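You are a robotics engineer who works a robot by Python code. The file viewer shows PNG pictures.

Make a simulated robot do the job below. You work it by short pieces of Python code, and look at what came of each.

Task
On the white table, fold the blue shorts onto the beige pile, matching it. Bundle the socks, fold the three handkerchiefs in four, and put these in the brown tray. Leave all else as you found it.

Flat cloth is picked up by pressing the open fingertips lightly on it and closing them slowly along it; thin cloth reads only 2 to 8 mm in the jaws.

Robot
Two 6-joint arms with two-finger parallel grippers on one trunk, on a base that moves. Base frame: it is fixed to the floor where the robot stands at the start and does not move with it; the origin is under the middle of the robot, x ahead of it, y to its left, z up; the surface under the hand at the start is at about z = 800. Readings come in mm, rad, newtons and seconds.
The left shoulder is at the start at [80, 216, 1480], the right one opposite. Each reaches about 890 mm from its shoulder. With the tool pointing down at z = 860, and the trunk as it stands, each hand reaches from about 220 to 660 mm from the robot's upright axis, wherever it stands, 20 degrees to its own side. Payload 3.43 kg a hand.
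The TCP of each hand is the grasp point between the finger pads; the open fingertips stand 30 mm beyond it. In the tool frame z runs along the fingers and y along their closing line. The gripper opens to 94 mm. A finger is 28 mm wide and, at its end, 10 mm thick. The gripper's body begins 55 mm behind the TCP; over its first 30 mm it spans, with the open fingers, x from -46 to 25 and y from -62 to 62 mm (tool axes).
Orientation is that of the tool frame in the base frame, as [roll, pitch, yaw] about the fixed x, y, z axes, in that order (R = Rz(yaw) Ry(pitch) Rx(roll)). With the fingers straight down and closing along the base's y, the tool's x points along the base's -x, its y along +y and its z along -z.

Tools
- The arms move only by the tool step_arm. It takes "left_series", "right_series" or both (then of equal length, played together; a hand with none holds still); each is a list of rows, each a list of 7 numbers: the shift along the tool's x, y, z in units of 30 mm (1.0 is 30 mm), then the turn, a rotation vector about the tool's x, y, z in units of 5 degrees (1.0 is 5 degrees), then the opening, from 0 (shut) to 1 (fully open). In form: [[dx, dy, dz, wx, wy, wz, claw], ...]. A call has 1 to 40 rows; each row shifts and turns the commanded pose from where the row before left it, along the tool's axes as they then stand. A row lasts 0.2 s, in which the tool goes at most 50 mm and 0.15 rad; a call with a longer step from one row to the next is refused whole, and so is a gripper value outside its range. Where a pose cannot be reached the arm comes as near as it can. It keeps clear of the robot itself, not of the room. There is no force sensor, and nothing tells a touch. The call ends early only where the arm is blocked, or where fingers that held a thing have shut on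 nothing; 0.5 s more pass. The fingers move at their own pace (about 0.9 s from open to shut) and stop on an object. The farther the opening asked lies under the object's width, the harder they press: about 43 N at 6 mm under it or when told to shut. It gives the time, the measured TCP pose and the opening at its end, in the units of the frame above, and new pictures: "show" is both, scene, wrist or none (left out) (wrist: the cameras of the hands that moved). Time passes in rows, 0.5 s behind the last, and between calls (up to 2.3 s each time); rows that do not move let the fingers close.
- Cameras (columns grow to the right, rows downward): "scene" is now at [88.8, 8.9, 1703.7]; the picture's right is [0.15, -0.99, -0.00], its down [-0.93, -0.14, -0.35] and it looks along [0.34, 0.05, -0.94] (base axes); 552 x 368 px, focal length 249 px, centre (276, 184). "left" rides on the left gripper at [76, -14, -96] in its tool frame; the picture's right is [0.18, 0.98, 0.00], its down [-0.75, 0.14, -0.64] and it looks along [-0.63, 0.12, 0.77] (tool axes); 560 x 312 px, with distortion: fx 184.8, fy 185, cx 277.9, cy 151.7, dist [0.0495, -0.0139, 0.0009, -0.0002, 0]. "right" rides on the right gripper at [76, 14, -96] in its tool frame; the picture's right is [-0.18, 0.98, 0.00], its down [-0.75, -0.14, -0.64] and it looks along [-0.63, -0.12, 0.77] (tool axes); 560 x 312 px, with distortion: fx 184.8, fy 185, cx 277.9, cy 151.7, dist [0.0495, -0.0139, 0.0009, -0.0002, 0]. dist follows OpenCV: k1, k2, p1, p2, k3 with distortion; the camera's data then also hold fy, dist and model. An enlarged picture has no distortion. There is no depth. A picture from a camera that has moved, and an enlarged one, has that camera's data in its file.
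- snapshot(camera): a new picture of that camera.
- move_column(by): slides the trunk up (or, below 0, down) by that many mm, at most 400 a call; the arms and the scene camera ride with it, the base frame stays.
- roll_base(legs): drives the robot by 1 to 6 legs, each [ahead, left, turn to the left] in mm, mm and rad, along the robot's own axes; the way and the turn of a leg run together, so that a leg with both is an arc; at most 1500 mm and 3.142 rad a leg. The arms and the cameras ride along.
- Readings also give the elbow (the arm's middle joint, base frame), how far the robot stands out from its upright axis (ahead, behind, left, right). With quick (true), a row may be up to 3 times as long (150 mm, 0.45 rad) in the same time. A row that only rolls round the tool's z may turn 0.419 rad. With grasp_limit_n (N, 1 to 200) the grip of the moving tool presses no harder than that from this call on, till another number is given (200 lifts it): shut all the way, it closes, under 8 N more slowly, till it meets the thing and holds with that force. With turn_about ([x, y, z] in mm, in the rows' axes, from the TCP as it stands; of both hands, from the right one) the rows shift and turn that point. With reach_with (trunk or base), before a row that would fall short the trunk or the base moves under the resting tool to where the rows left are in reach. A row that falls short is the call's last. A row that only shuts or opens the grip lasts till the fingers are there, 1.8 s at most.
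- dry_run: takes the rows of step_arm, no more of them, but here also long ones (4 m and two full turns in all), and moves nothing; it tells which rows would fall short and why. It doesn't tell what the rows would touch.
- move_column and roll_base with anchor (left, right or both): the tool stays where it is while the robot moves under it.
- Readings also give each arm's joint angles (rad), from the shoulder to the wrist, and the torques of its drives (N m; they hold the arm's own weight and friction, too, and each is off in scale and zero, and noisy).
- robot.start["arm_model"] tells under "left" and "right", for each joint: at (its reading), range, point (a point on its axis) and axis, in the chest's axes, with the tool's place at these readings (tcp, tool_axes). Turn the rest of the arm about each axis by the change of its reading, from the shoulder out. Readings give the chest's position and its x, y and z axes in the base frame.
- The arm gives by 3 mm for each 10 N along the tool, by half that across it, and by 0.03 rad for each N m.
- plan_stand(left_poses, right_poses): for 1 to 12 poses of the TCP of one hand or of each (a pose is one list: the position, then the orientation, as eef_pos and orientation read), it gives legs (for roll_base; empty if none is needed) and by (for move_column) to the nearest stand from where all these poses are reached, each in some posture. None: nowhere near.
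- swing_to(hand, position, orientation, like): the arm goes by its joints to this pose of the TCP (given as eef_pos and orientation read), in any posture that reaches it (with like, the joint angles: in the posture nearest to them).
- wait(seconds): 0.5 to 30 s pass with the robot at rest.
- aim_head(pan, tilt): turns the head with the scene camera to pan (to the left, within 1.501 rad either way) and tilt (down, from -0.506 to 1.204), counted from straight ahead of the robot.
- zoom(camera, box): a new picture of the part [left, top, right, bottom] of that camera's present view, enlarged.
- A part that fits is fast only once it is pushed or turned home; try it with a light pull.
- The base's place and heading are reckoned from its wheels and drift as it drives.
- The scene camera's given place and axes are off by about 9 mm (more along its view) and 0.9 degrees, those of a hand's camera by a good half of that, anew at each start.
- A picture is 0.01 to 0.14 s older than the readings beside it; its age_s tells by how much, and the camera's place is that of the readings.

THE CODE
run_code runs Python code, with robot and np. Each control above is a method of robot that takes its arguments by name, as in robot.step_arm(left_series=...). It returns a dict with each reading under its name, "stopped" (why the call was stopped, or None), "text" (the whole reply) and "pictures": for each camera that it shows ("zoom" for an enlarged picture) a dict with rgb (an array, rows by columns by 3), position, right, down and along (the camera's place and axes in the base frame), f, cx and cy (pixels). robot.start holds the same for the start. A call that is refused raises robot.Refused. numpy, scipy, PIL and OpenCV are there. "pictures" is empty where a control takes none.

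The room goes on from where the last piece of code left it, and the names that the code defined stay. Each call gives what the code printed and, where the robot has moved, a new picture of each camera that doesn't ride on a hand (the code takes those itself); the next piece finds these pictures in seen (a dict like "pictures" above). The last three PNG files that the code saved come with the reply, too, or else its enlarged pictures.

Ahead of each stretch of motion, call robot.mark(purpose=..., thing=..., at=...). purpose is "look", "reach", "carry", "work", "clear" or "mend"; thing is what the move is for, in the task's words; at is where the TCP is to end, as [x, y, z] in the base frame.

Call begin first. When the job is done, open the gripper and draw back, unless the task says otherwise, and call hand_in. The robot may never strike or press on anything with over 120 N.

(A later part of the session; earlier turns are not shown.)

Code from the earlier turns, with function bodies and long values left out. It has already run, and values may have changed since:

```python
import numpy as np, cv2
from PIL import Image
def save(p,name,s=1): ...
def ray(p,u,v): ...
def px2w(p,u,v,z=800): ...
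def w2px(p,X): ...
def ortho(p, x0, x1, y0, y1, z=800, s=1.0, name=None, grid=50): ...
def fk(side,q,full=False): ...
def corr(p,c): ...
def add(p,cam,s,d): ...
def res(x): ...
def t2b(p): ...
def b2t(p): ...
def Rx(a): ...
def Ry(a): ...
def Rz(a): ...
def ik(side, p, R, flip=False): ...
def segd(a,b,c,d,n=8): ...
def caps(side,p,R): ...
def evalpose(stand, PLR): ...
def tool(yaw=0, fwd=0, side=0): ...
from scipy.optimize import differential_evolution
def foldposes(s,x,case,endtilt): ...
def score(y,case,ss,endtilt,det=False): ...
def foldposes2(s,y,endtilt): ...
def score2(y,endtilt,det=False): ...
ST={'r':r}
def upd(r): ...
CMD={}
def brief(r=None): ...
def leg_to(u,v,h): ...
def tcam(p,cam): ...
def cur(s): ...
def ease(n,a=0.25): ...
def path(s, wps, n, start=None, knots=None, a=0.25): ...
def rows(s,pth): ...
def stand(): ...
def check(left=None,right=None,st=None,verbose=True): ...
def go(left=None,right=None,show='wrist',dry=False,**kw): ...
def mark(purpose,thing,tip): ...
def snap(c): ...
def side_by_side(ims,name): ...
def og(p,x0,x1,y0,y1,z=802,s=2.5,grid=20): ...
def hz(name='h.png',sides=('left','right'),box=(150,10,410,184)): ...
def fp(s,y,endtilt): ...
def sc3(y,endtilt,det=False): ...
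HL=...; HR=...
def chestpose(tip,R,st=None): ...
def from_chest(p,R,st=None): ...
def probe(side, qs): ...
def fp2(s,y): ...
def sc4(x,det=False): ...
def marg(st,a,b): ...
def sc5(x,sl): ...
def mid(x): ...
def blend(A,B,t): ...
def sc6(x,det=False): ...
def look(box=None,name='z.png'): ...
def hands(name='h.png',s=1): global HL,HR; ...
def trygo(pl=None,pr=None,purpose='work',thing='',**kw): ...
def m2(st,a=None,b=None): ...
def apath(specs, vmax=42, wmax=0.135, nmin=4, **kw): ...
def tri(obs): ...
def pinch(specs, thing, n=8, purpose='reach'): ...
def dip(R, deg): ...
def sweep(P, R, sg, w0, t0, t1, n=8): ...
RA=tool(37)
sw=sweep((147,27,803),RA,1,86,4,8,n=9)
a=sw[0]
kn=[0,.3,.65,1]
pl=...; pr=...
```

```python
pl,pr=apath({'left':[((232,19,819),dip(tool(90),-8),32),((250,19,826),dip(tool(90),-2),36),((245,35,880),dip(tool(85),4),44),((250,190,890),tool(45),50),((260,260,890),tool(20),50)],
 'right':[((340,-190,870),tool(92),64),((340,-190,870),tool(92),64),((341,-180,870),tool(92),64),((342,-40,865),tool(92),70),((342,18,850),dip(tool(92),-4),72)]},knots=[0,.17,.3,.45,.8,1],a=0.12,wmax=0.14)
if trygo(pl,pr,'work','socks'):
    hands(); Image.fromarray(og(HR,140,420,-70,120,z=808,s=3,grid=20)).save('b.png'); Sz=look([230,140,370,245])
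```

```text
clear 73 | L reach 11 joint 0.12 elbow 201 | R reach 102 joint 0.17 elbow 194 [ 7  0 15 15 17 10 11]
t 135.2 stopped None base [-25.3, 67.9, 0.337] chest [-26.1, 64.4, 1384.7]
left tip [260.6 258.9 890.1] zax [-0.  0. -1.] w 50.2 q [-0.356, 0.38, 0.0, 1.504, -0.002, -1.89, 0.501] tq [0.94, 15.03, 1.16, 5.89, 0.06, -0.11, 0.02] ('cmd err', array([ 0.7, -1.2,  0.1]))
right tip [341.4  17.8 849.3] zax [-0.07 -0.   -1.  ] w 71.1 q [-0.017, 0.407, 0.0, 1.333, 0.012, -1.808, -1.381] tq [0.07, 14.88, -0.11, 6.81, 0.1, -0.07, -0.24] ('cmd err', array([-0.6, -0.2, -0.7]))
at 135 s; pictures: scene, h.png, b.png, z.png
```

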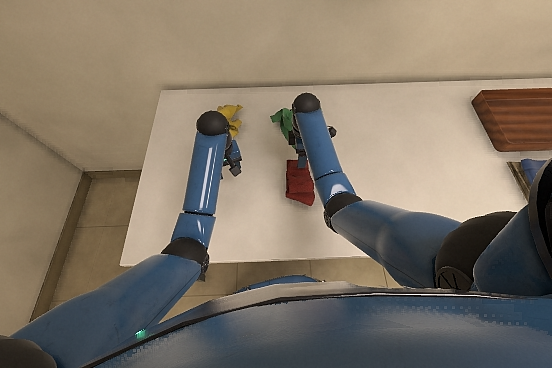

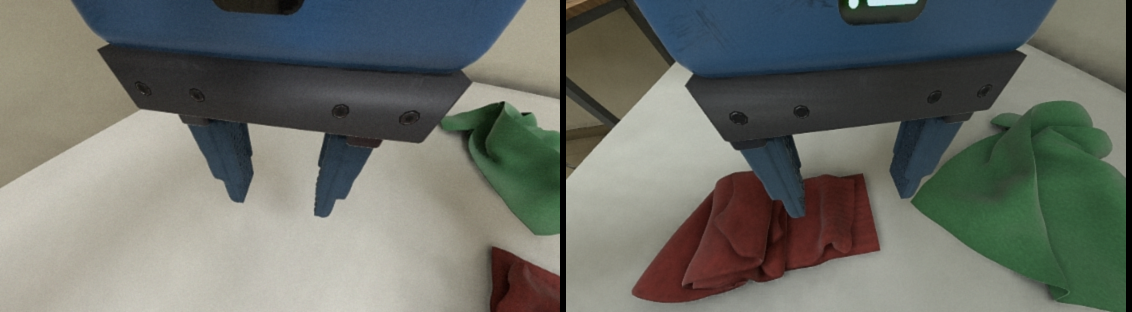

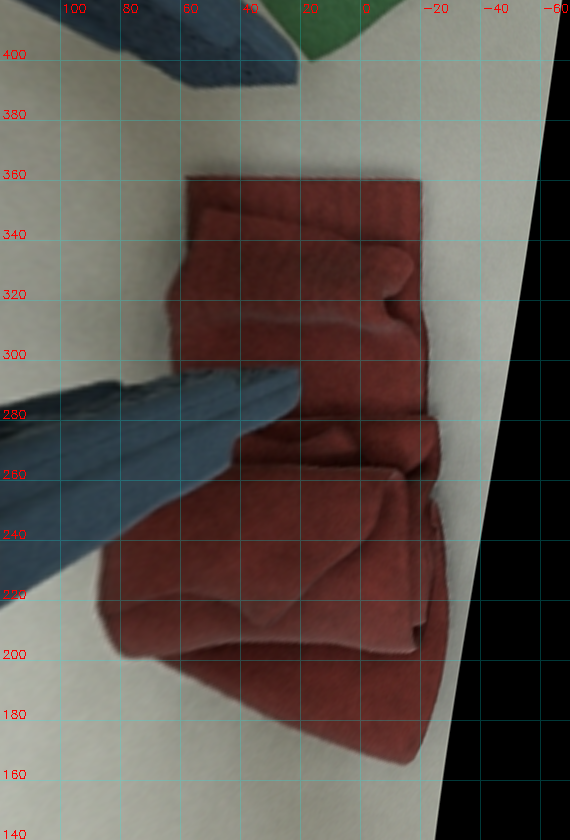

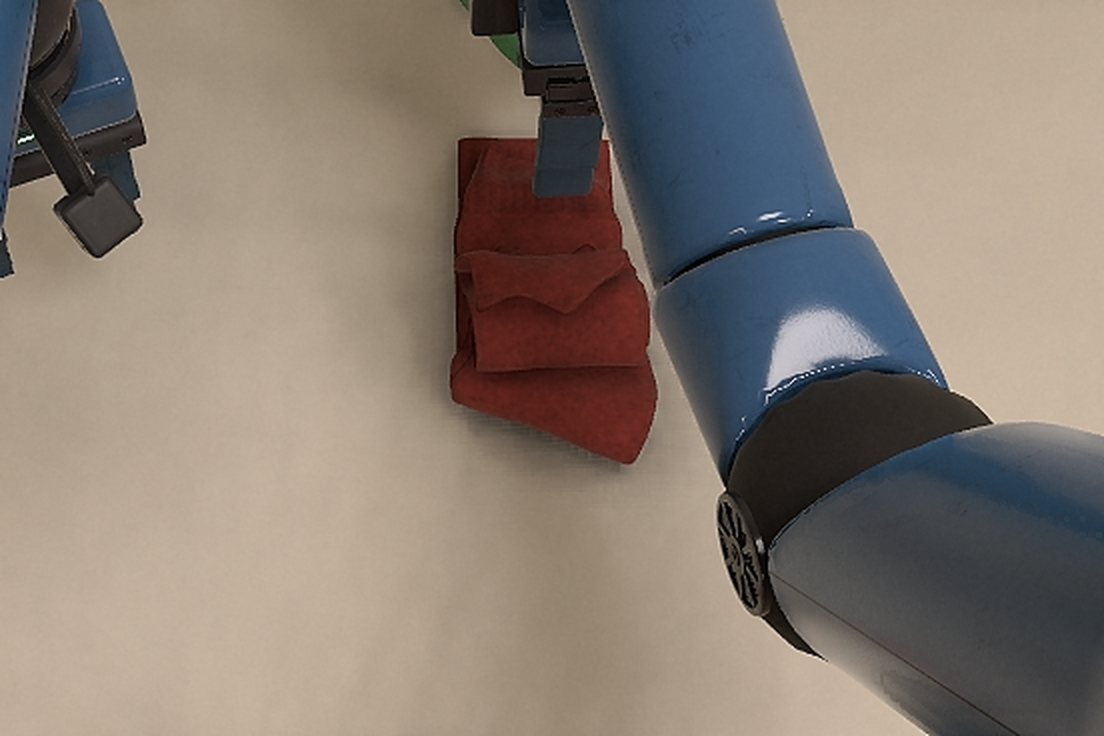

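```python
RB=tool(90)
sw=sweep((316,19,803),RB,-1,52,6,14,n=7); a=sw[0]
pr=path('right',[(a[0]+[0,0,22],a[1],54),a],6,knots=[0,.55,1],a=0.3)+sw[1:]
if trygo(None,pr,'work','socks'):
    hz('a.png',sides=('right',),box=(100,0,460,200))
    if ST['r']['right_width']>5.5:
        _,pr=apath({'right':[((312,19,838),dip(RB,-4),0),((285,19,856),dip(RB,15),0),((243,19,838),dip(RB,38),0)]},knots=[0,.28,.6,1],vmax=16,a=0.2)
        if trygo(None,pr,'work','socks'): hz('b.png',sides=('right',),box=(100,0,460,200)); Sz=look([230,140,370,245])
```

```text
clear 133 | L reach 137 joint 0.12 elbow 202 | R reach 58 joint 0.21 elbow 208 [ 0  0  0  0 12  0  0]
t 138.1 stopped None base [-25.3, 67.9, 0.337] chest [-26.5, 64.8, 1384.7]
left tip [260.5 259.4 890.4] zax [-0.  0. -1.] w 50.2 q [-0.356, 0.38, 0.0, 1.504, 0.0, -1.89, 0.499] tq [0.14, 13.99, 1.01, 6.02, -0.07, -0.01, -0.01] ('cmd err', array([ 0.6, -0.6,  0.4]))
right tip [320.8  19.1 804.4] zax [-0.24  0.   -0.97] w 4.9 q [-0.009, 0.476, 0.0, 1.063, 0.052, -1.772, -1.353] tq [-0.41, 12.1, -0.3, 3.75, 0.11, -0.11, -0.13] ('cmd err', array([1.2, 0.1, 2.3]))
at 138 s; pictures: scene, a.png
```

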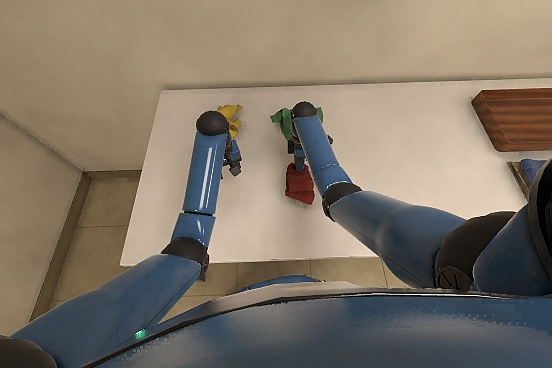

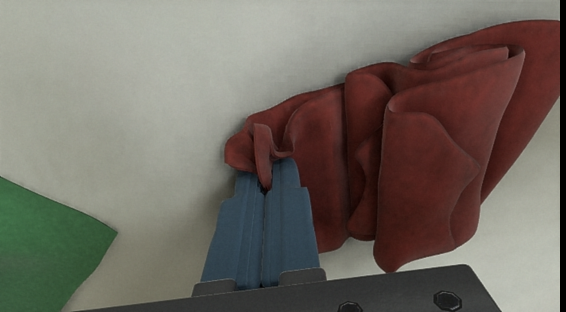

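```python
_,pr=apath({'right':[((312,19,838),dip(RB,-4),0),((285,19,856),dip(RB,15),0),((246,19,840),dip(RB,36),0)]},knots=[0,.28,.6,1],vmax=16,a=0.2)
if trygo(None,pr,'work','socks'): hz('b.png',sides=('right',),box=(100,0,460,200)); Sz=look([230,140,370,245]); hands()
```

```text
clear 118 | L reach 137 joint 0.12 elbow 202 | R reach 66 joint 0.19 elbow 161 [4 0 0 0 0 2 7]
t 140.9 stopped None base [-25.3, 67.9, 0.337] chest [-26.0, 64.8, 1384.7]
left tip [260.8 259.5 890.3] zax [-0.  0. -1.] w 50.2 q [-0.356, 0.38, 0.0, 1.504, 0.0, -1.89, 0.499] tq [0.45, 13.9, 1.37, 6.48, -0.08, -0.03, 0.06] ('cmd err', array([ 0.9, -0.5,  0.3]))
right tip [245.8  18.9 839.6] zax [ 0.59  0.   -0.81] w 4.6 q [-0.23, -0.269, 0.0, 1.97, -0.276, -1.133, -1.093] tq [-0.61, 3.67, -0.29, 7.18, -0.35, 0.73, -0.14] ('cmd err', array([-0.2, -0.2, -0.4]))
at 141 s; pictures: scene, b.png, z.png, h.png
```

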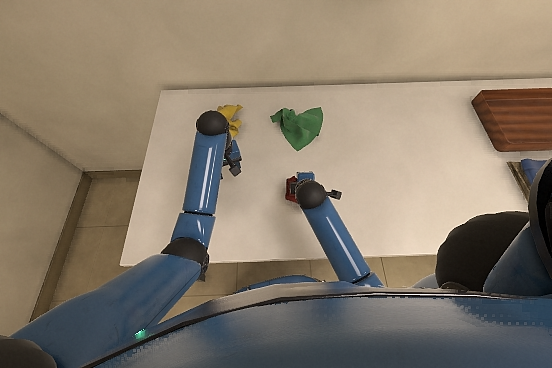

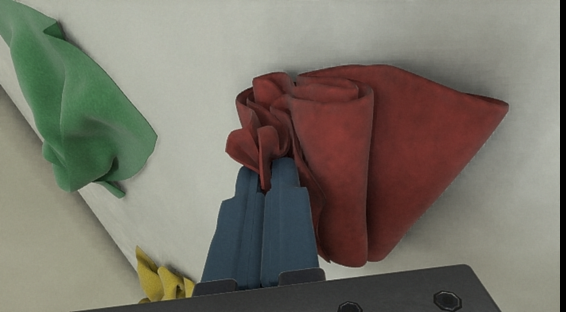

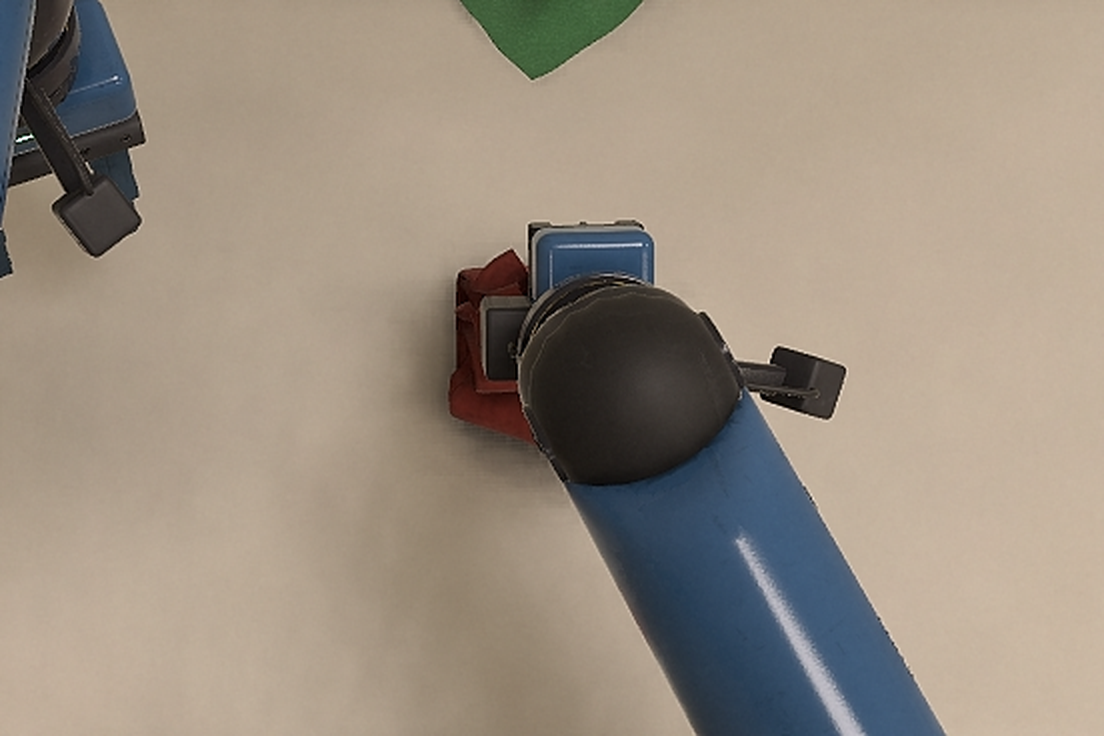

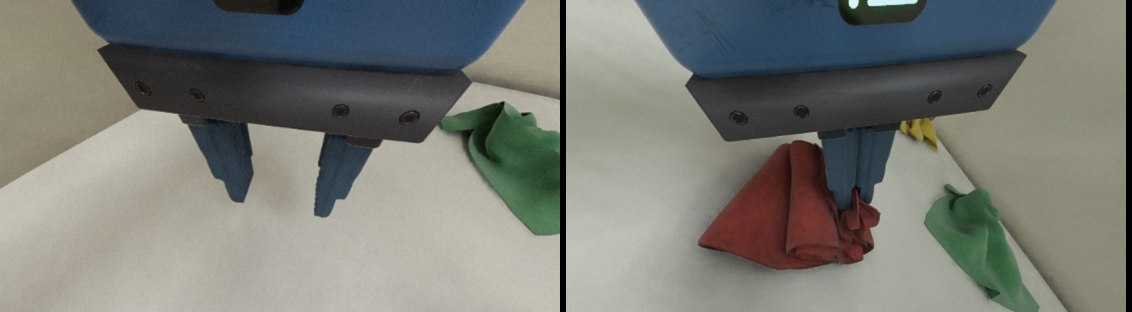

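```python
_,pr=apath({'right':[((238,19,839),dip(RB,24),24),((222,19,833),dip(RB,6),28),((186,19,831),dip(RB,0),28),((205,19,875),dip(RB,0),70)]},knots=[0,.25,.48,.72,1],nmin=12,a=0.1)
if trygo(None,pr,'work','socks'): hz('b.png',sides=('right',),box=(100,0,460,200)); Sz=look([230,140,370,245]); hands()
```

```text
clear 131 | L reach 137 joint 0.12 elbow 202 | R reach 216 joint 0.04 elbow 161 [11  0  0  0  5 11  3]
t 143.8 stopped None base [-25.3, 68.0, 0.337] chest [-25.9, 64.7, 1384.7]
left tip [260.8 259.5 890.2] zax [-0.  0. -1.] w 50.2 q [-0.356, 0.38, 0.0, 1.504, 0.0, -1.89, 0.499] tq [0.06, 14.23, 1.11, 6.1, -0.04, -0.05, -0.02] ('cmd err', array([ 0.9, -0.5,  0.2]))
right tip [204.5  18.4 874.3] zax [ 0.  0. -1.] w 69.9 q [-0.113, 0.012, 0.0, 1.95, 0.0, -1.962, -1.253] tq [-0.55, 8.78, -0.28, 6.01, -0.09, 0.05, -0.14] ('cmd err', array([-0.5, -0.6, -0.7]))
at 144 s; pictures: scene, b.png, z.png, h.png
```

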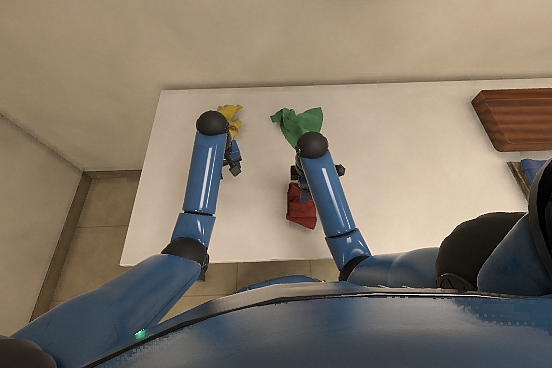

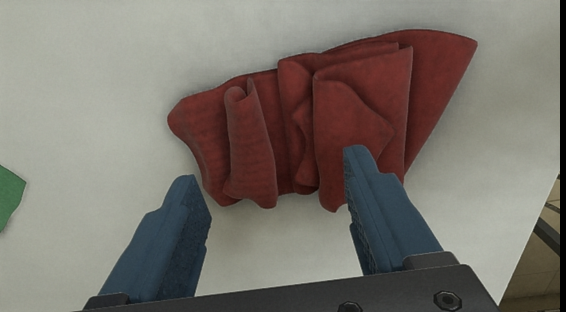

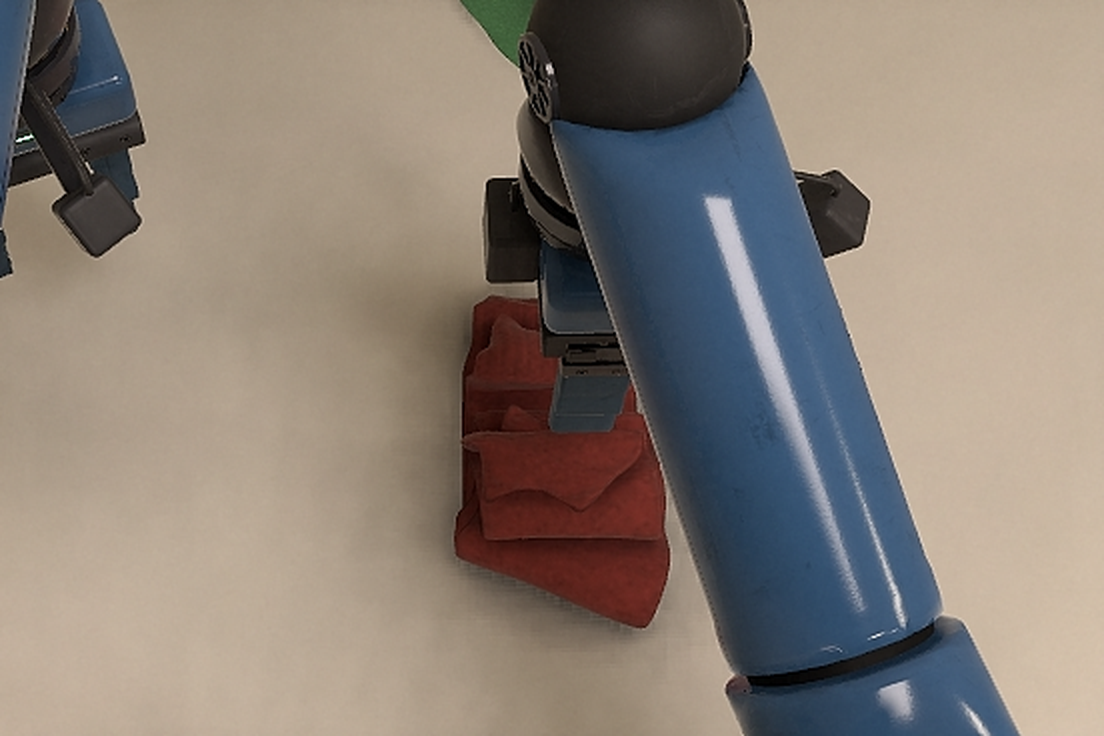

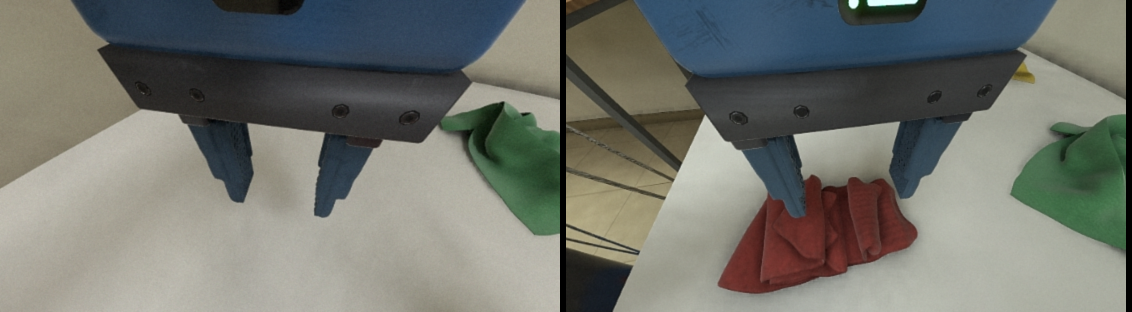

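```python
side_by_side([og(HR,40,300,-70,110,z=808,s=3.2,grid=20),og(Sz,40,300,-70,110,z=808,s=3.2,grid=20)],'b.png')
```

```text
at 144 s; pictures: b.png
```

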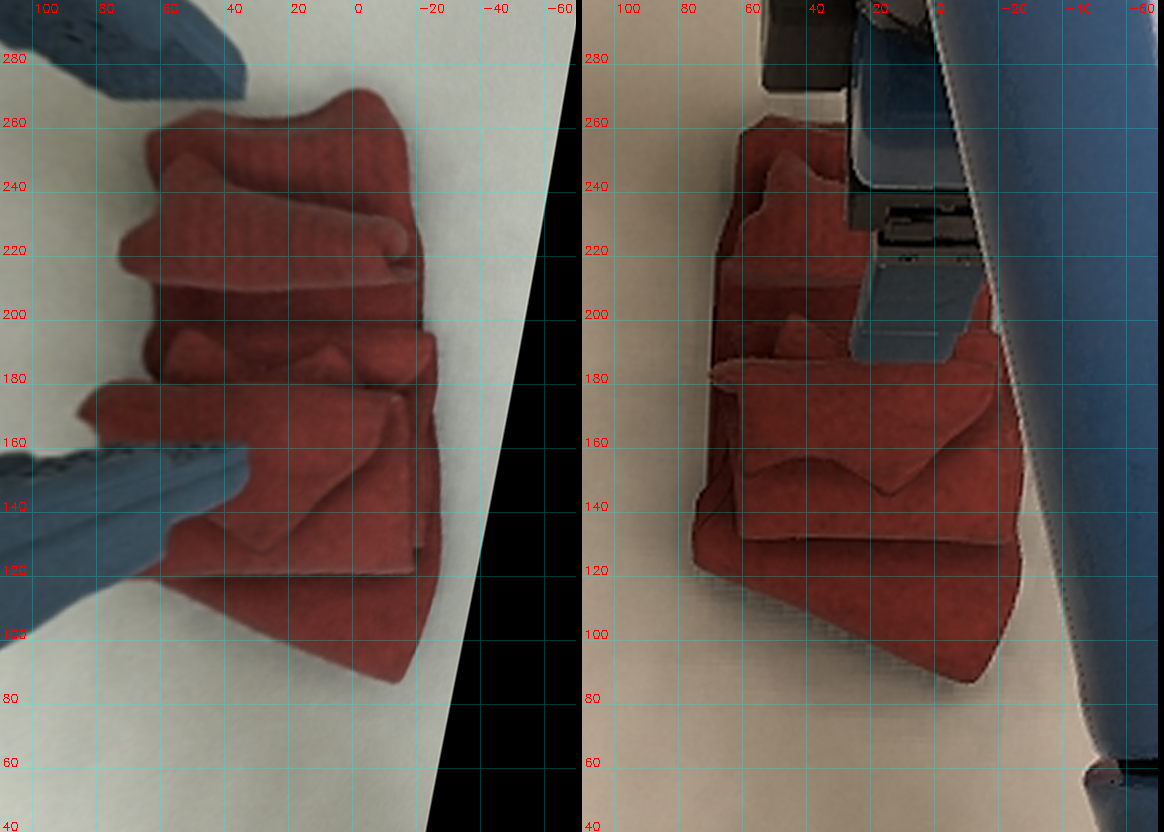

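```python
for u,z,f in [(250,832,-20),(250,832,-28),(215,860,-12),(140,812,45)]: print(m2(stand(),None,((u,18,z),dip(RB,f))))
seq=[]
for t in np.r_[np.linspace(0,1,9),1]:
    w=62*(1-t)+12*t; th=20+24*t; Rt=dip(RB,th)
    # lower (near) finger: its lowest corner rides on the table, sweeping from u=92 to u=138
    low=np.array([92+46*t,18,799.5+10*np.sin(np.radians(th))])
    seq.append((low-Rt[:,1]*w/2,Rt,62*(1-t)))
a=seq[0]; print([np.round(s_[0]) for s_ in seq[::4]])
pr=path('right',[(a[0]+[4,0,34],dip(RB,17),62),a],9,knots=[0,.65,1],a=0.3)+seq[1:]
if trygo(None,pr,'mend','socks'): hz('b.png',sides=('right',),box=(100,0,460,200))
```

```text
cl 999 r reach 108 joint -0.02 elb 193 q[-0.03  0.32  1.36  0.09 -2.02 -1.31]
cl 999 r reach 77 joint -0.06 elb 209 q[-0.01  0.42  1.18  0.12 -2.07 -1.32]
cl 999 r reach 182 joint -0.06 elb 172 q[-0.07  0.15  1.72  0.06 -2.07 -1.27]
cl 999 r reach 251 joint 0.35 elb 198 q[-0.62 -0.56  1.99 -0.69 -0.96 -0.48]
[array([121.,  18., 814.]), array([131.,  18., 815.]), array([142.,  18., 811.])]
clear 132 | L reach 137 joint 0.12 elbow 201 | R reach 248 joint 0.06 elbow 161 [0 0 0 0 0 0 1]
t 148.0 stopped None base [-25.3, 67.9, 0.337] chest [-27.5, 64.7, 1384.7]
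left tip [259.8 259.5 890.6] zax [-0.  0. -1.] w 50.2 q [-0.356, 0.38, 0.0, 1.504, 0.0, -1.89, 0.499] tq [0.41, 14.83, 0.92, 6.07, -0.04, -0.03, 0.06] ('cmd err', array([-0.1, -0.5,  0.6]))
right tip [141.3  18.2 813.4] zax [ 0.7  -0.   -0.71] w 12.2 q [-0.604, -0.553, 0.0, 1.998, -0.667, -0.967, -0.506] tq [-0.61, -1.32, -0.32, 3.61, 0.15, 0.02, -0.19] ('cmd err', array([-1.3,  0.2,  2.6]))
at 149 s; pictures: scene, b.png
```

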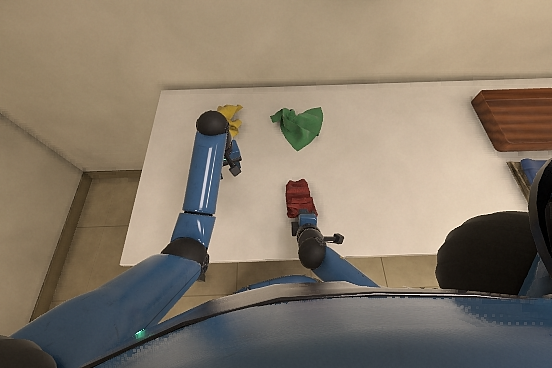

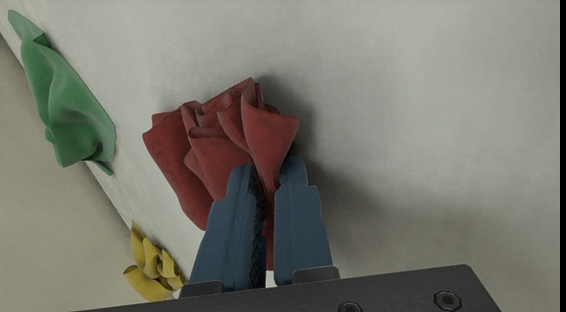

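```python
st=list(stand()); st[3]+=70
for u,z,f in [(255,832,-32),(215,860,-14),(170,850,15)]: print(m2(st,((260,260,890),tool(20)),((u,18,z),dip(RB,f))))
mark('mend','socks',(141,18,813))
r=upd(robot.move_column(by=70,anchor='both')); CMD.clear(); brief()
_,pr=apath({'right':[((152,18,842),dip(RB,26),0),((192,18,866),dip(RB,-4),0),((228,18,858),dip(RB,-22),0),((254,18,838),dip(RB,-32),0)]},knots=[0,.24,.58,.82,1],vmax=18,a=0.15)
if trygo(None,pr,'mend','socks'): hz('b.png',sides=('right',),box=(100,0,460,200)); hands(); Sz=look([230,140,370,245])
```

```text
cl 130 l reach 99 joint 0.33 elb 269 q[-0.35  0.36  1.31  0.   -1.67  0.5 ] | r reach 13 joint 0.25 elb 317 q[-0.01  0.6   0.61  0.11 -1.76 -1.37]
cl 121 l reach 99 joint 0.33 elb 269 q[-0.35  0.36  1.31  0.   -1.67  0.5 ] | r reach 130 joint 0.13 elb 243 q[-0.06  0.16  1.47  0.07 -1.87 -1.29]
cl 143 l reach 99 joint 0.33 elb 269 q[-0.35  0.36  1.31  0.   -1.67  0.5 ] | r reach 224 joint 0.61 elb 235 q[-0.22 -0.26  1.89 -0.11 -1.39 -1.13]
t 151.0 stopped None base [-25.3, 67.9, 0.337] chest [-27.1, 64.6, 1452.0]
left tip [260.  259.6 890.5] zax [-0.  0. -1.] w 50.2 q [-0.354, 0.361, 0.0, 1.323, 0.0, -1.688, 0.499] tq [0.03, 14.14, 0.66, 6.56, -0.01, -0.09, 0.02] 
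right tip [141.4  18.1 813.1] zax [ 0.7   0.   -0.71] w 12.2 q [-0.604, -0.492, 0.0, 1.744, -0.77, -0.819, -0.342] tq [0.01, -2.24, -0.23, 3.21, 0.35, -0.13, -0.27] 
clear 119 | L reach 101 joint 0.32 elbow 267 | R reach 20 joint 0.07 elbow 228 [10  0  0  0 13 10  6]
t 154.3 stopped None base [-25.4, 67.9, 0.337] chest [-26.6, 64.6, 1454.8]
left tip [260.4 259.4 890.4] zax [-0.  0. -1.] w 50.2 q [-0.356, 0.361, 0.0, 1.314, 0.0, -1.679, 0.499] tq [0.64, 14.3, 0.95, 6.24, 0.0, -0.04, 0.02] 
right tip [255.1  16.9 833.2] zax [-0.54  0.   -0.84] w 10.7 q [-0.002, 0.607, 0.0, 0.6, 0.117, -1.766, -1.372] tq [-0.51, 16.62, -0.19, 5.14, 0.05, -0.49, -0.1] ('cmd err', array([ 1.4, -1.2, -5. ]))
at 156 s; pictures: scene, b.png, h.png, z.png
```

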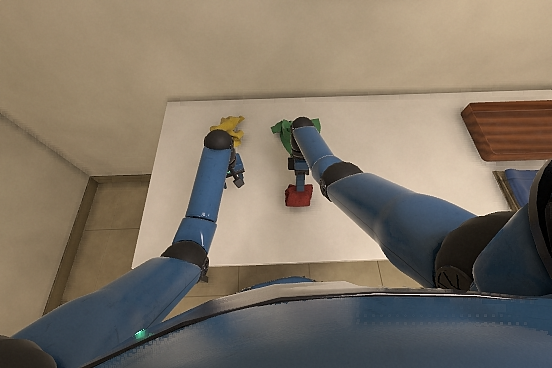

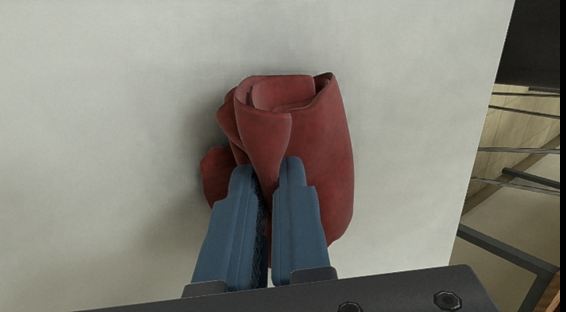

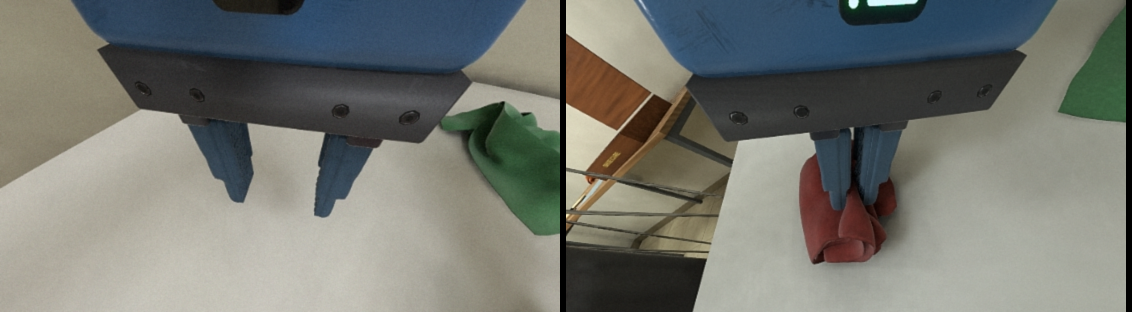

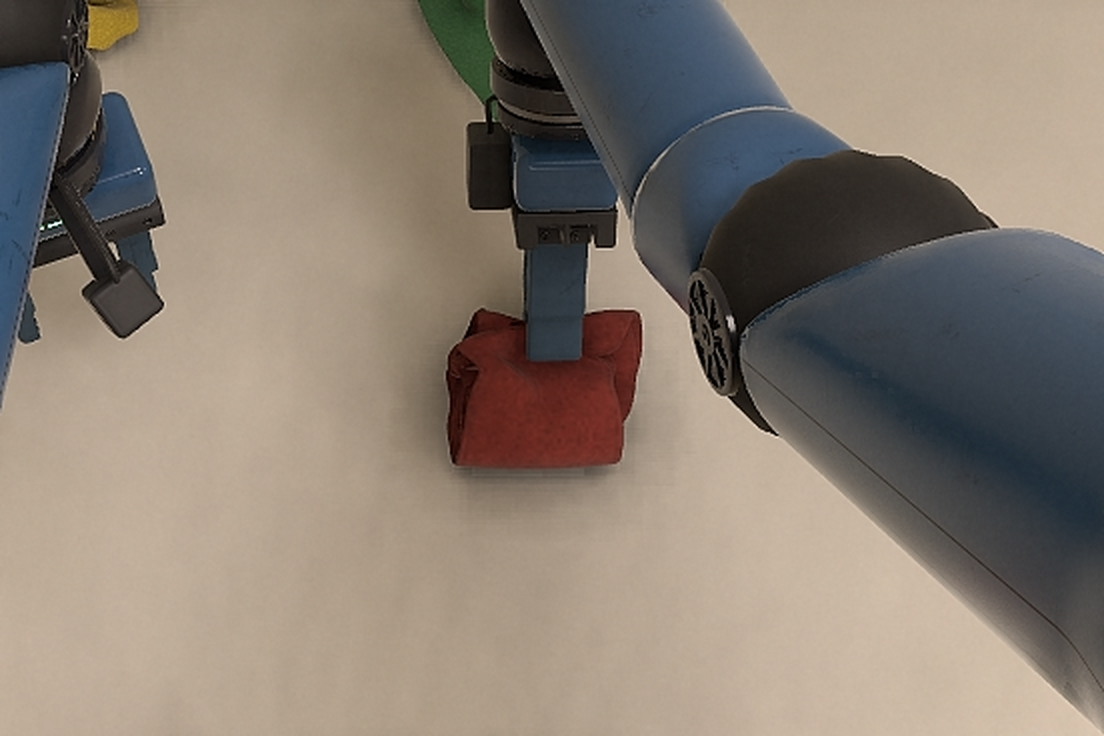

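```python
CMD.clear()
_,pr=apath({'right':[((259,17,838),dip(RB,-28),30),((280,17,840),dip(RB,-16),34),((275,18,872),dip(RB,-6),70),((250,19,868),dip(RB,0),94)]},knots=[0,.27,.52,.8,1],nmin=12,a=0.1)
if trygo(None,pr,'work','socks'):
    hands(); Sz=look([230,140,370,245]); side_by_side([og(HR,150,350,-70,110,z=815,s=3.2,grid=20),og(Sz,150,350,-70,110,z=815,s=3.2,grid=20)],'b.png')
```

```text
clear 118 | L reach 99 joint 0.33 elbow 269 | R reach 16 joint 0.20 elbow 238 [ 9  0  0  0  0  2 11]
t 158.5 stopped None base [-25.3, 67.9, 0.337] chest [-26.2, 64.6, 1454.8]
left tip [260.7 259.4 890.2] zax [-0.  0. -1.] w 50.2 q [-0.356, 0.361, 0.0, 1.314, 0.0, -1.679, 0.499] tq [0.36, 13.55, 1.05, 6.68, -0.03, 0.02, 0.09] 
right tip [250.2  19.7 868.1] zax [-0. -0. -1.] w 93.8 q [-0.082, 0.103, 0.0, 1.599, -0.003, -1.705, -1.285] tq [-0.54, 10.8, -0.47, 6.48, -0.12, 0.06, -0.15] ('cmd err', array([0.3, 0.8, 0.1]))
at 158 s; pictures: scene, h.png, z.png, b.png
```

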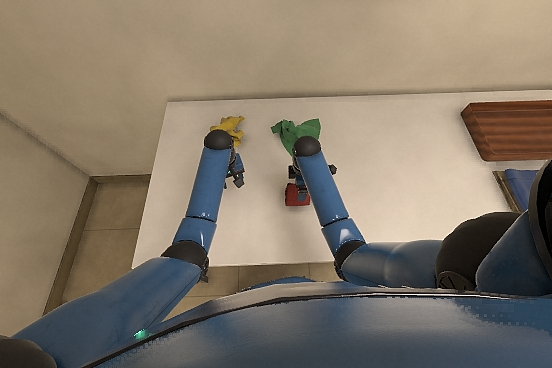

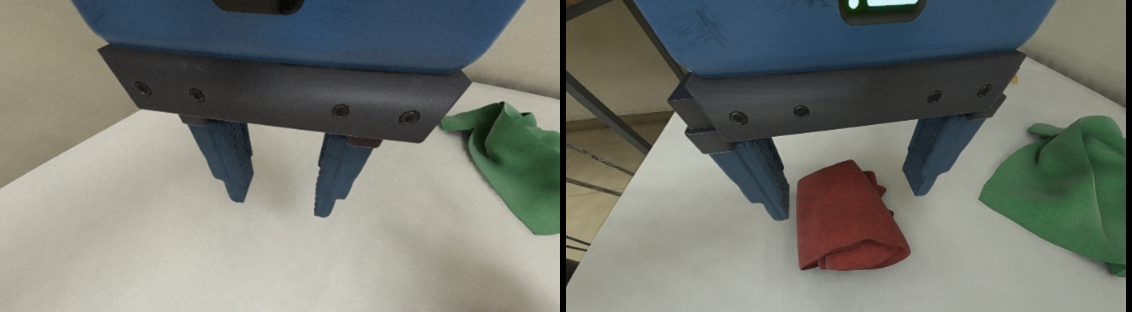

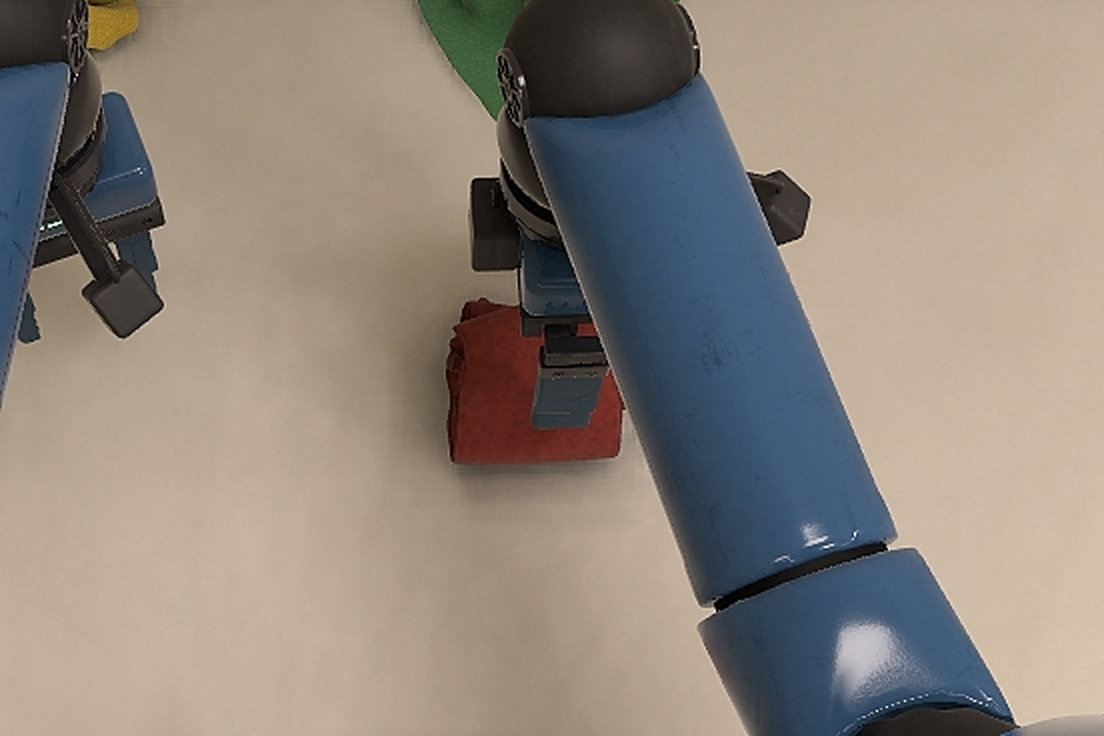

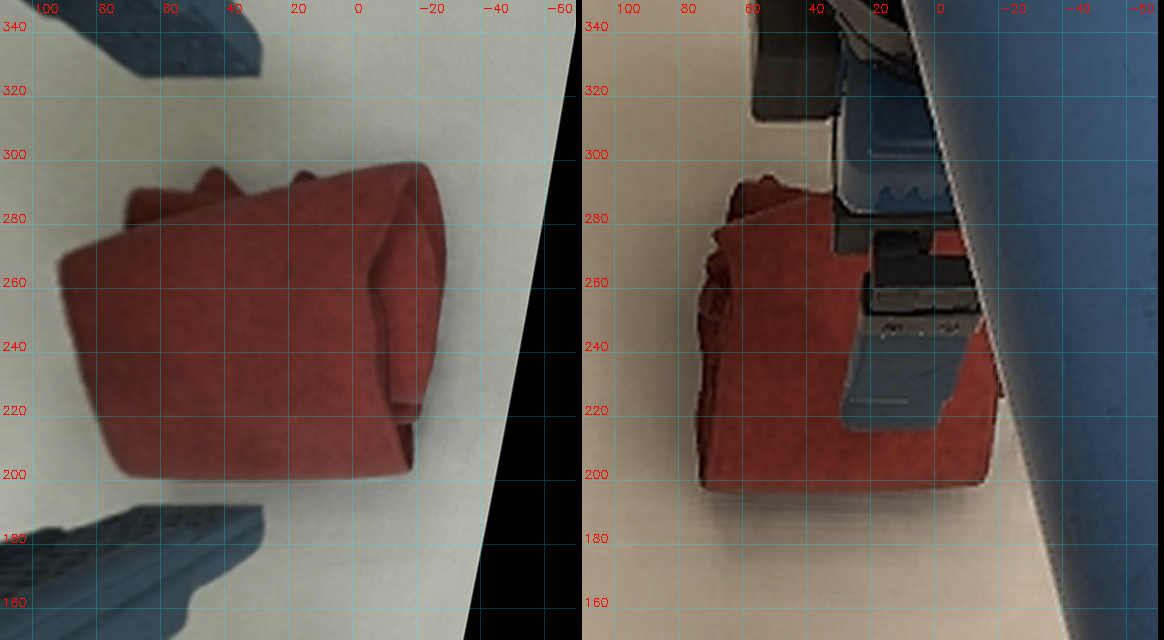

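```python
CMD.clear()
pr=path('right',[((247,24,835),RB,94),((246,24,801.5),RB,94)],7,knots=[0,.5,1],a=0.3)
if trygo(None,pr,'reach','socks'):
    pr=[((246,24,801.5),RB,g) for g in [84,72,60,48,36,24,12,0,0]]
    trygo(None,pr,'reach','socks',grasp_limit_n=10); hz('b.png',sides=('right',),box=(100,0,460,200))
```

```text
clear 115 | L reach 99 joint 0.33 elbow 269 | R reach 111 joint 0.32 elbow 238 [2 0 0 0 6 0 2]
t 160.2 stopped None base [-25.3, 67.9, 0.337] chest [-26.6, 64.7, 1454.9]
left tip [260.4 259.4 890.4] zax [-0.  0. -1.] w 50.2 q [-0.356, 0.361, 0.0, 1.314, 0.0, -1.679, 0.499] tq [0.51, 14.15, 1.09, 5.86, -0.04, 0.08, 0.01] 
right tip [246.4  24.  802.7] zax [ 0. -0. -1.] w 93.8 q [-0.094, 0.113, 0.0, 1.381, -0.003, -1.496, -1.272] tq [-0.48, 8.95, -0.31, 5.36, -0.06, 0.13, -0.15] ('cmd err', array([0.4, 0.1, 1.2]))
clear 115 | L reach 99 joint 0.33 elbow 269 | R reach 111 joint 0.52 elbow 239 [0 0 0 0 0 0 0]
t 167.0 stopped None base [-25.3, 67.9, 0.337] chest [-26.5, 64.7, 1454.8]
left tip [260.4 259.4 890.3] zax [-0.  0. -1.] w 50.2 q [-0.356, 0.361, 0.0, 1.314, 0.0, -1.679, 0.499] tq [0.53, 13.99, 1.28, 6.23, -0.01, -0.04, 0.07] 
right tip [246.6  24.3 802.2] zax [ 0. -0. -1.] w 27.4 q [-0.096, 0.113, 0.0, 1.379, -0.003, -1.492, -1.272] tq [-0.02, 9.37, -0.3, 5.54, 0.05, 0.09, -0.15] ('cmd err', array([0.6, 0.4, 0.7]))
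at 167 s; pictures: scene, b.png
```

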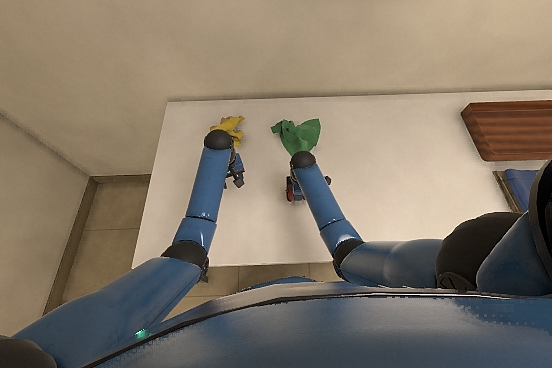

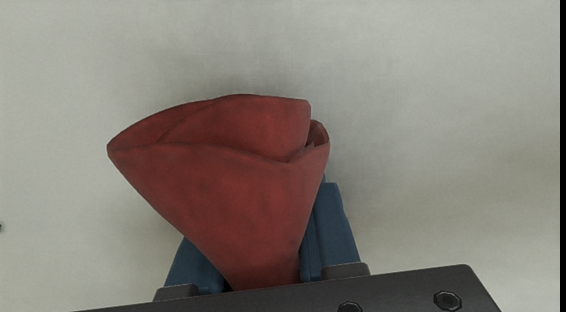

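```python
pl,pr=apath({'right':[((250,20,870),dip(RB,3),0),((385,-60,1035),dip(RB,14),0)],'left':[((245,262,915),tool(10,5),50),((160,270,1035),tool(0,14),50)]},knots=[0,.25,1],vmax=34,a=0.25)
def foldpath(vc,sgn,uN,uF,fN,fF,vend):
    # key poses of a sideways crease fold: pinch, hang, lay
    out=[]
    for v,z,sd in [(vc,803,0),(vend-sgn*135,950,-sgn*12),(vend-sgn*60,875,-sgn*25),(vend,815,-sgn*35)]:
        out.append(((np.array([uN,v,z]),tool(0,fN,sd)),(np.array([uF,v,z]),tool(0,fF,sd))))
    return out
def sc7(x,near,sgn,det=False):
    st=(x[0],x[1],x[2],x[3]); M=[]
    for a,b in foldpath(-1267,sgn,70,300,x[4],x[5],-1267+sgn*20):
        M.append(marg(st,*((a,b) if near=='left' else (b,a))))
    if det: print(np.round(M))
    leg=np.hypot(st[0]-46,st[1]+1389)-400
    return -min(np.min(M),leg+40,45)+0.3*abs(x[4])+0.3*abs(x[5])+0.02*abs(x[1]+1100)
for near in ['left','right']:
  for sgn in [1,-1]:
    r=differential_evolution(sc7,[(-420,-225),(-1400,-950),(-0.7,0.6),(1300,1500),(0,30),(0,25)],args=(near,sgn),maxiter=25,popsize=7,seed=1,polish=False)
    print(near,sgn,r.x.round(2).tolist(),round(-r.fun,1)); sc7(r.x,near,sgn,True)
```

```text
left 1 [-288.81, -1356.9, 0.49, 1426.1, 2.81, 12.77] -37.6
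[[ 11. 495.  64. 212. 380. 332. 223.]
 [-28. 750.  -9. 224. 830.  69. 216.]
 [ 18. 678. 136. 208. 402. 139. 235.]
 [ 62. 474. 260. 208.   2. 128. 331.]]
left -1 [-349.5, -1399.01, 0.21, 1361.78, 27.12, 9.95] 12.6
[[  94.  904.  215.  138.   53.  289.  269.]
 [  94. 1340.  135.  138.  128.  250.  304.]
 [  57. 1005.  142.  138.  254.  338.  224.]
 [  31.  639.   30.  141.  225.  419.  198.]]
right 1 [-244.53, -989.38, -0.6, 1440.03, 3.19, 2.0] 41.2
[[ 87.  47. 278. 315. 570. 252. 219.]
 [ 87. 155. 282. 337. 900.  71. 223.]
 [ 73. 306. 379. 262. 726. 177. 218.]
 [ 53. 289. 469. 238. 454.  48. 221.]]
right -1 [-238.42, -1044.76, -0.67, 1387.51, 29.46, 20.9] 2.4
[[  89.  482.  298.  180.  885.  158.  168.]
 [  19.  987.   23.  173. 1290.   24.  164.]
 [  64.  468.   79.  197. 1043.  245.  167.]
 [  89.   24.  210.  282.  722.  323.  164.]]
at 167 s; pictures: none, as the robot has not moved
```

```python
def pre(tip,R,st_then):
    # pose now that becomes (tip,R) once the robot stands at st_then
    return from_chest(*chestpose(tip,R,st_then))
stS=(-236,-990,0,1405)
a=pre((290,-860,950),tool(20,10),stS); b=pre((440,-1130,915),tool(0,18),stS)
print(a[0],b[0],m2(stS,((290,-860,950),tool(20,10)),((450,-1130,810),tool(0,16))))
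pl,pr=apath({'right':[((252,24,865),tool(82,2),0),(b[0],b[1],0)],'left':[((255,275,915),tool(22,3),50),(a[0],a[1],50)]},knots=[0,.25,1],vmax=34,a=0.2,wmax=0.125)
if trygo(pl,pr,'carry','socks'):
    hands()
    if ST['r']['right_width']>15:
        mark('carry','socks',(440,-1130,915))
        upd(robot.roll_base(legs=[leg_to(*stS[:3])])); upd(robot.move_column(by=-50)); CMD.clear(); brief(); print(stand())
        hands(); Sz=look([170,70,450,270]); Image.fromarray(og(Sz,0,720,-1480,-700,z=803,s=1.3,grid=50)).save('b.png')
```

```text
[238.05794619 338.3869141  999.8       ] [440.36452979 104.99444156 964.8       ] cl 158 l reach 213 joint 0.10 elb 201 q[-0.21  0.23  1.84 -0.04 -1.9   0.54] | r reach 24 joint 0.72 elb 273 q[-0.14  0.63  0.75 -0.04 -1.1   0.15]
clear 116 | L reach 101 joint 0.10 elbow 251 | R reach 91 joint 0.31 elbow 237 [ 0  0 16 16 16  7  5]
t 170.9 stopped None base [-25.3, 67.9, 0.337] chest [-25.9, 64.7, 1454.8]
left tip [238.3 338.3 999.9] zax [ 0.17  0.03 -0.98] w 50.2 q [-0.206, 0.229, 0.0, 1.848, -0.033, -1.904, 0.545] tq [0.26, 12.12, 1.21, 5.96, -0.08, 0.32, 0.04] ('cmd err', array([0.2, 0.1, 0.1]))
right tip [439.7 105.  965.1] zax [ 0.31  0.06 -0.95] w 22.6 q [-0.145, 0.51, 0.0, 1.279, -0.047, -1.473, 0.138] tq [0.05, 17.09, -0.28, 7.41, -0.02, 0.42, -0.13] ('cmd err', array([-0.8,  0. ,  0.3]))
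t 179.9 stopped None base [124.6, -1018.6, 0.149] chest [126.7, -1019.9, 1405.0]
left tip [ 281.6 -855.4  950. ] zax [ 0.17 -0.   -0.98] w 50.2 q [-0.206, 0.229, 0.0, 1.845, -0.033, -1.902, 0.543] tq [0.06, 11.57, 0.75, 6.15, -0.06, 0.3, 0.05] 
right tip [  434.4 -1122.9   916.4] zax [ 0.31  0.   -0.95] w 22.6 q [-0.145, 0.511, 0.0, 1.278, -0.047, -1.473, 0.138] tq [-0.09, 17.4, -0.36, 6.95, -0.05, 0.49, -0.1] 
(np.float64(-243.05270873303047), np.float64(-992.3240805188276), np.float64(0.013327479784251084), np.float64(1405.0))
at 180 s; pictures: scene, h.png, z.png, b.png
```

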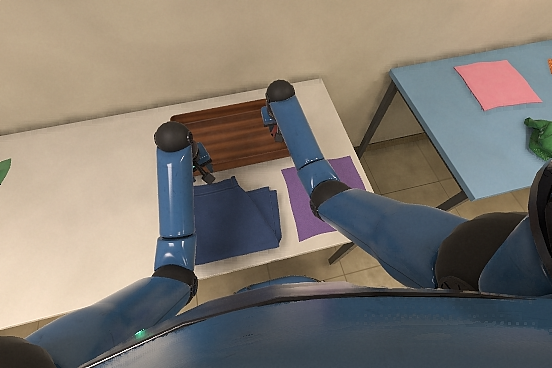

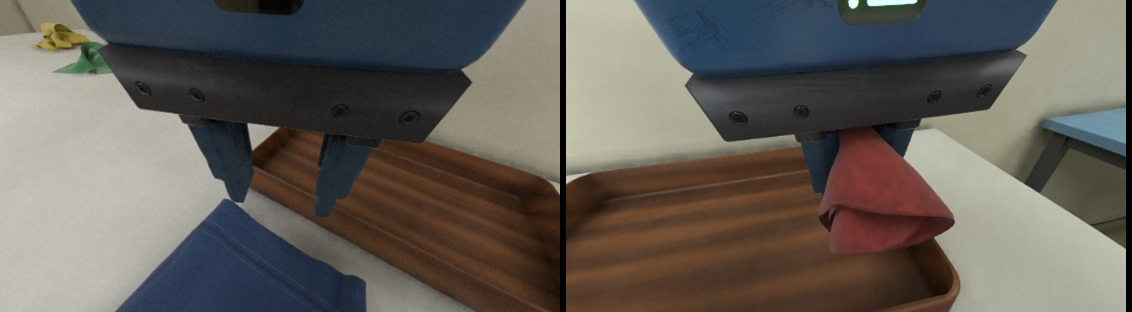

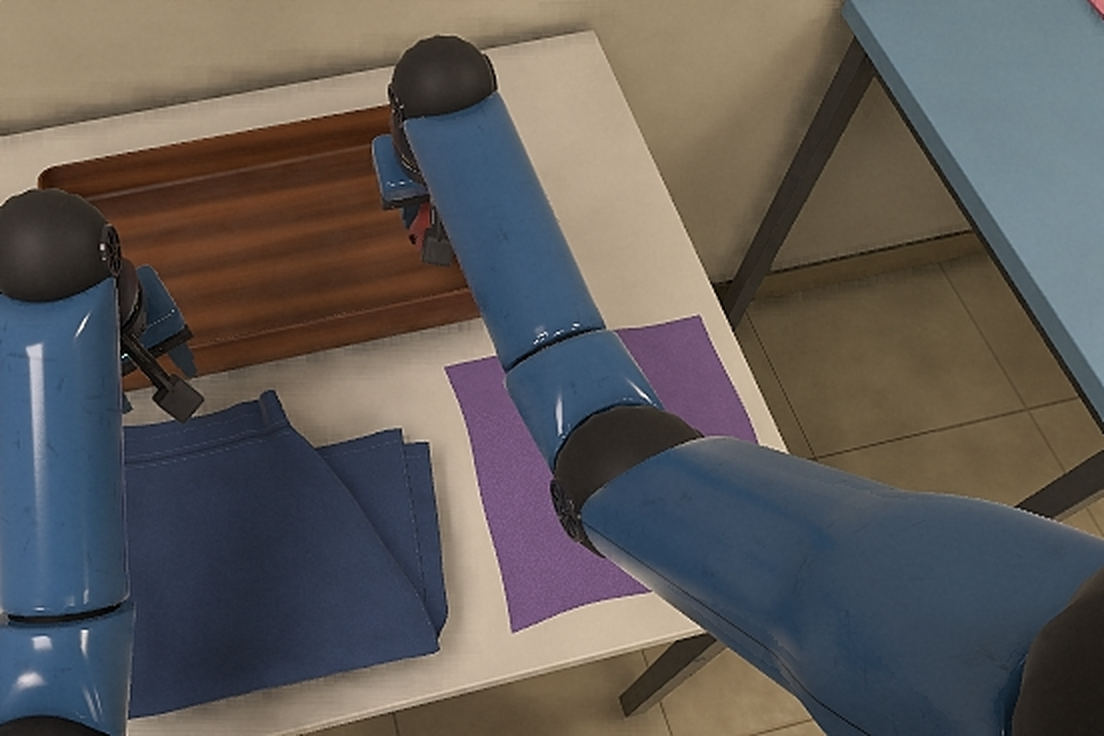

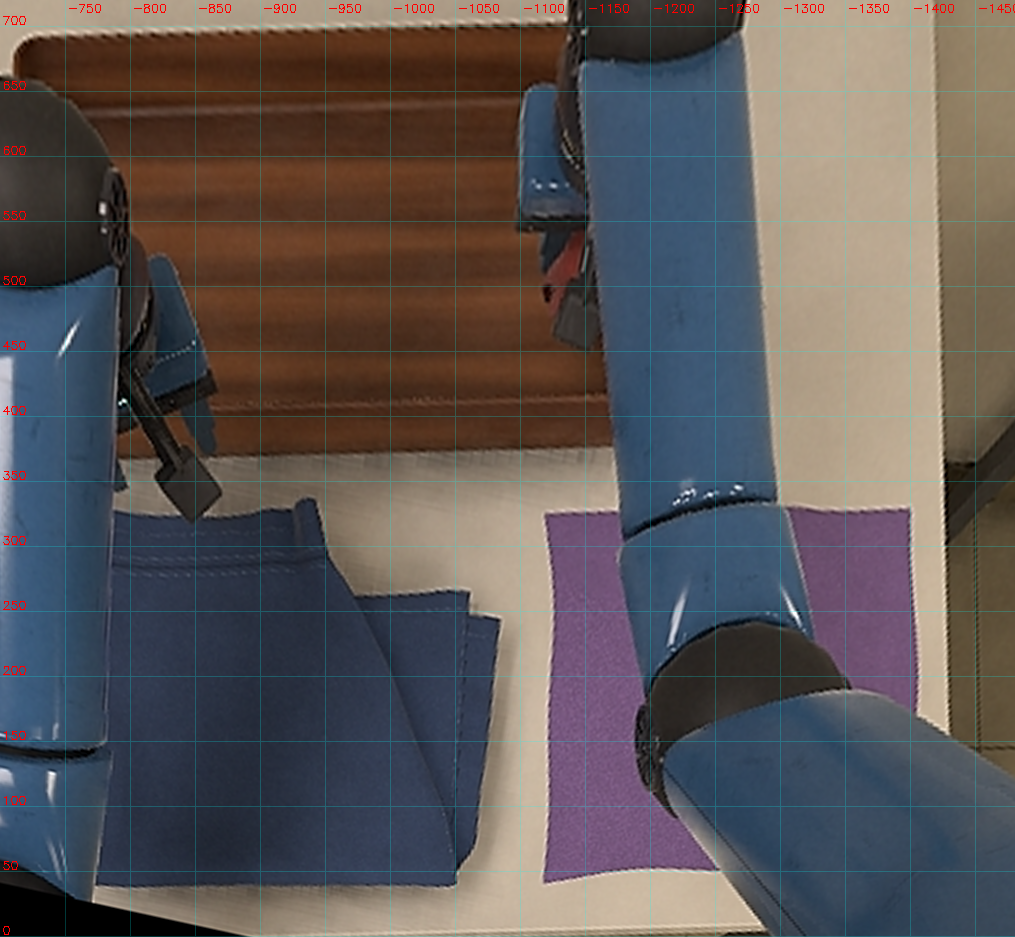

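```python
side_by_side([og(HR,360,680,-1240,-960,z=806,s=2.2,grid=20),og(HR,360,680,-1240,-960,z=860,s=2.2,grid=20)],'b.png')
```

```text
at 180 s; pictures: b.png
```

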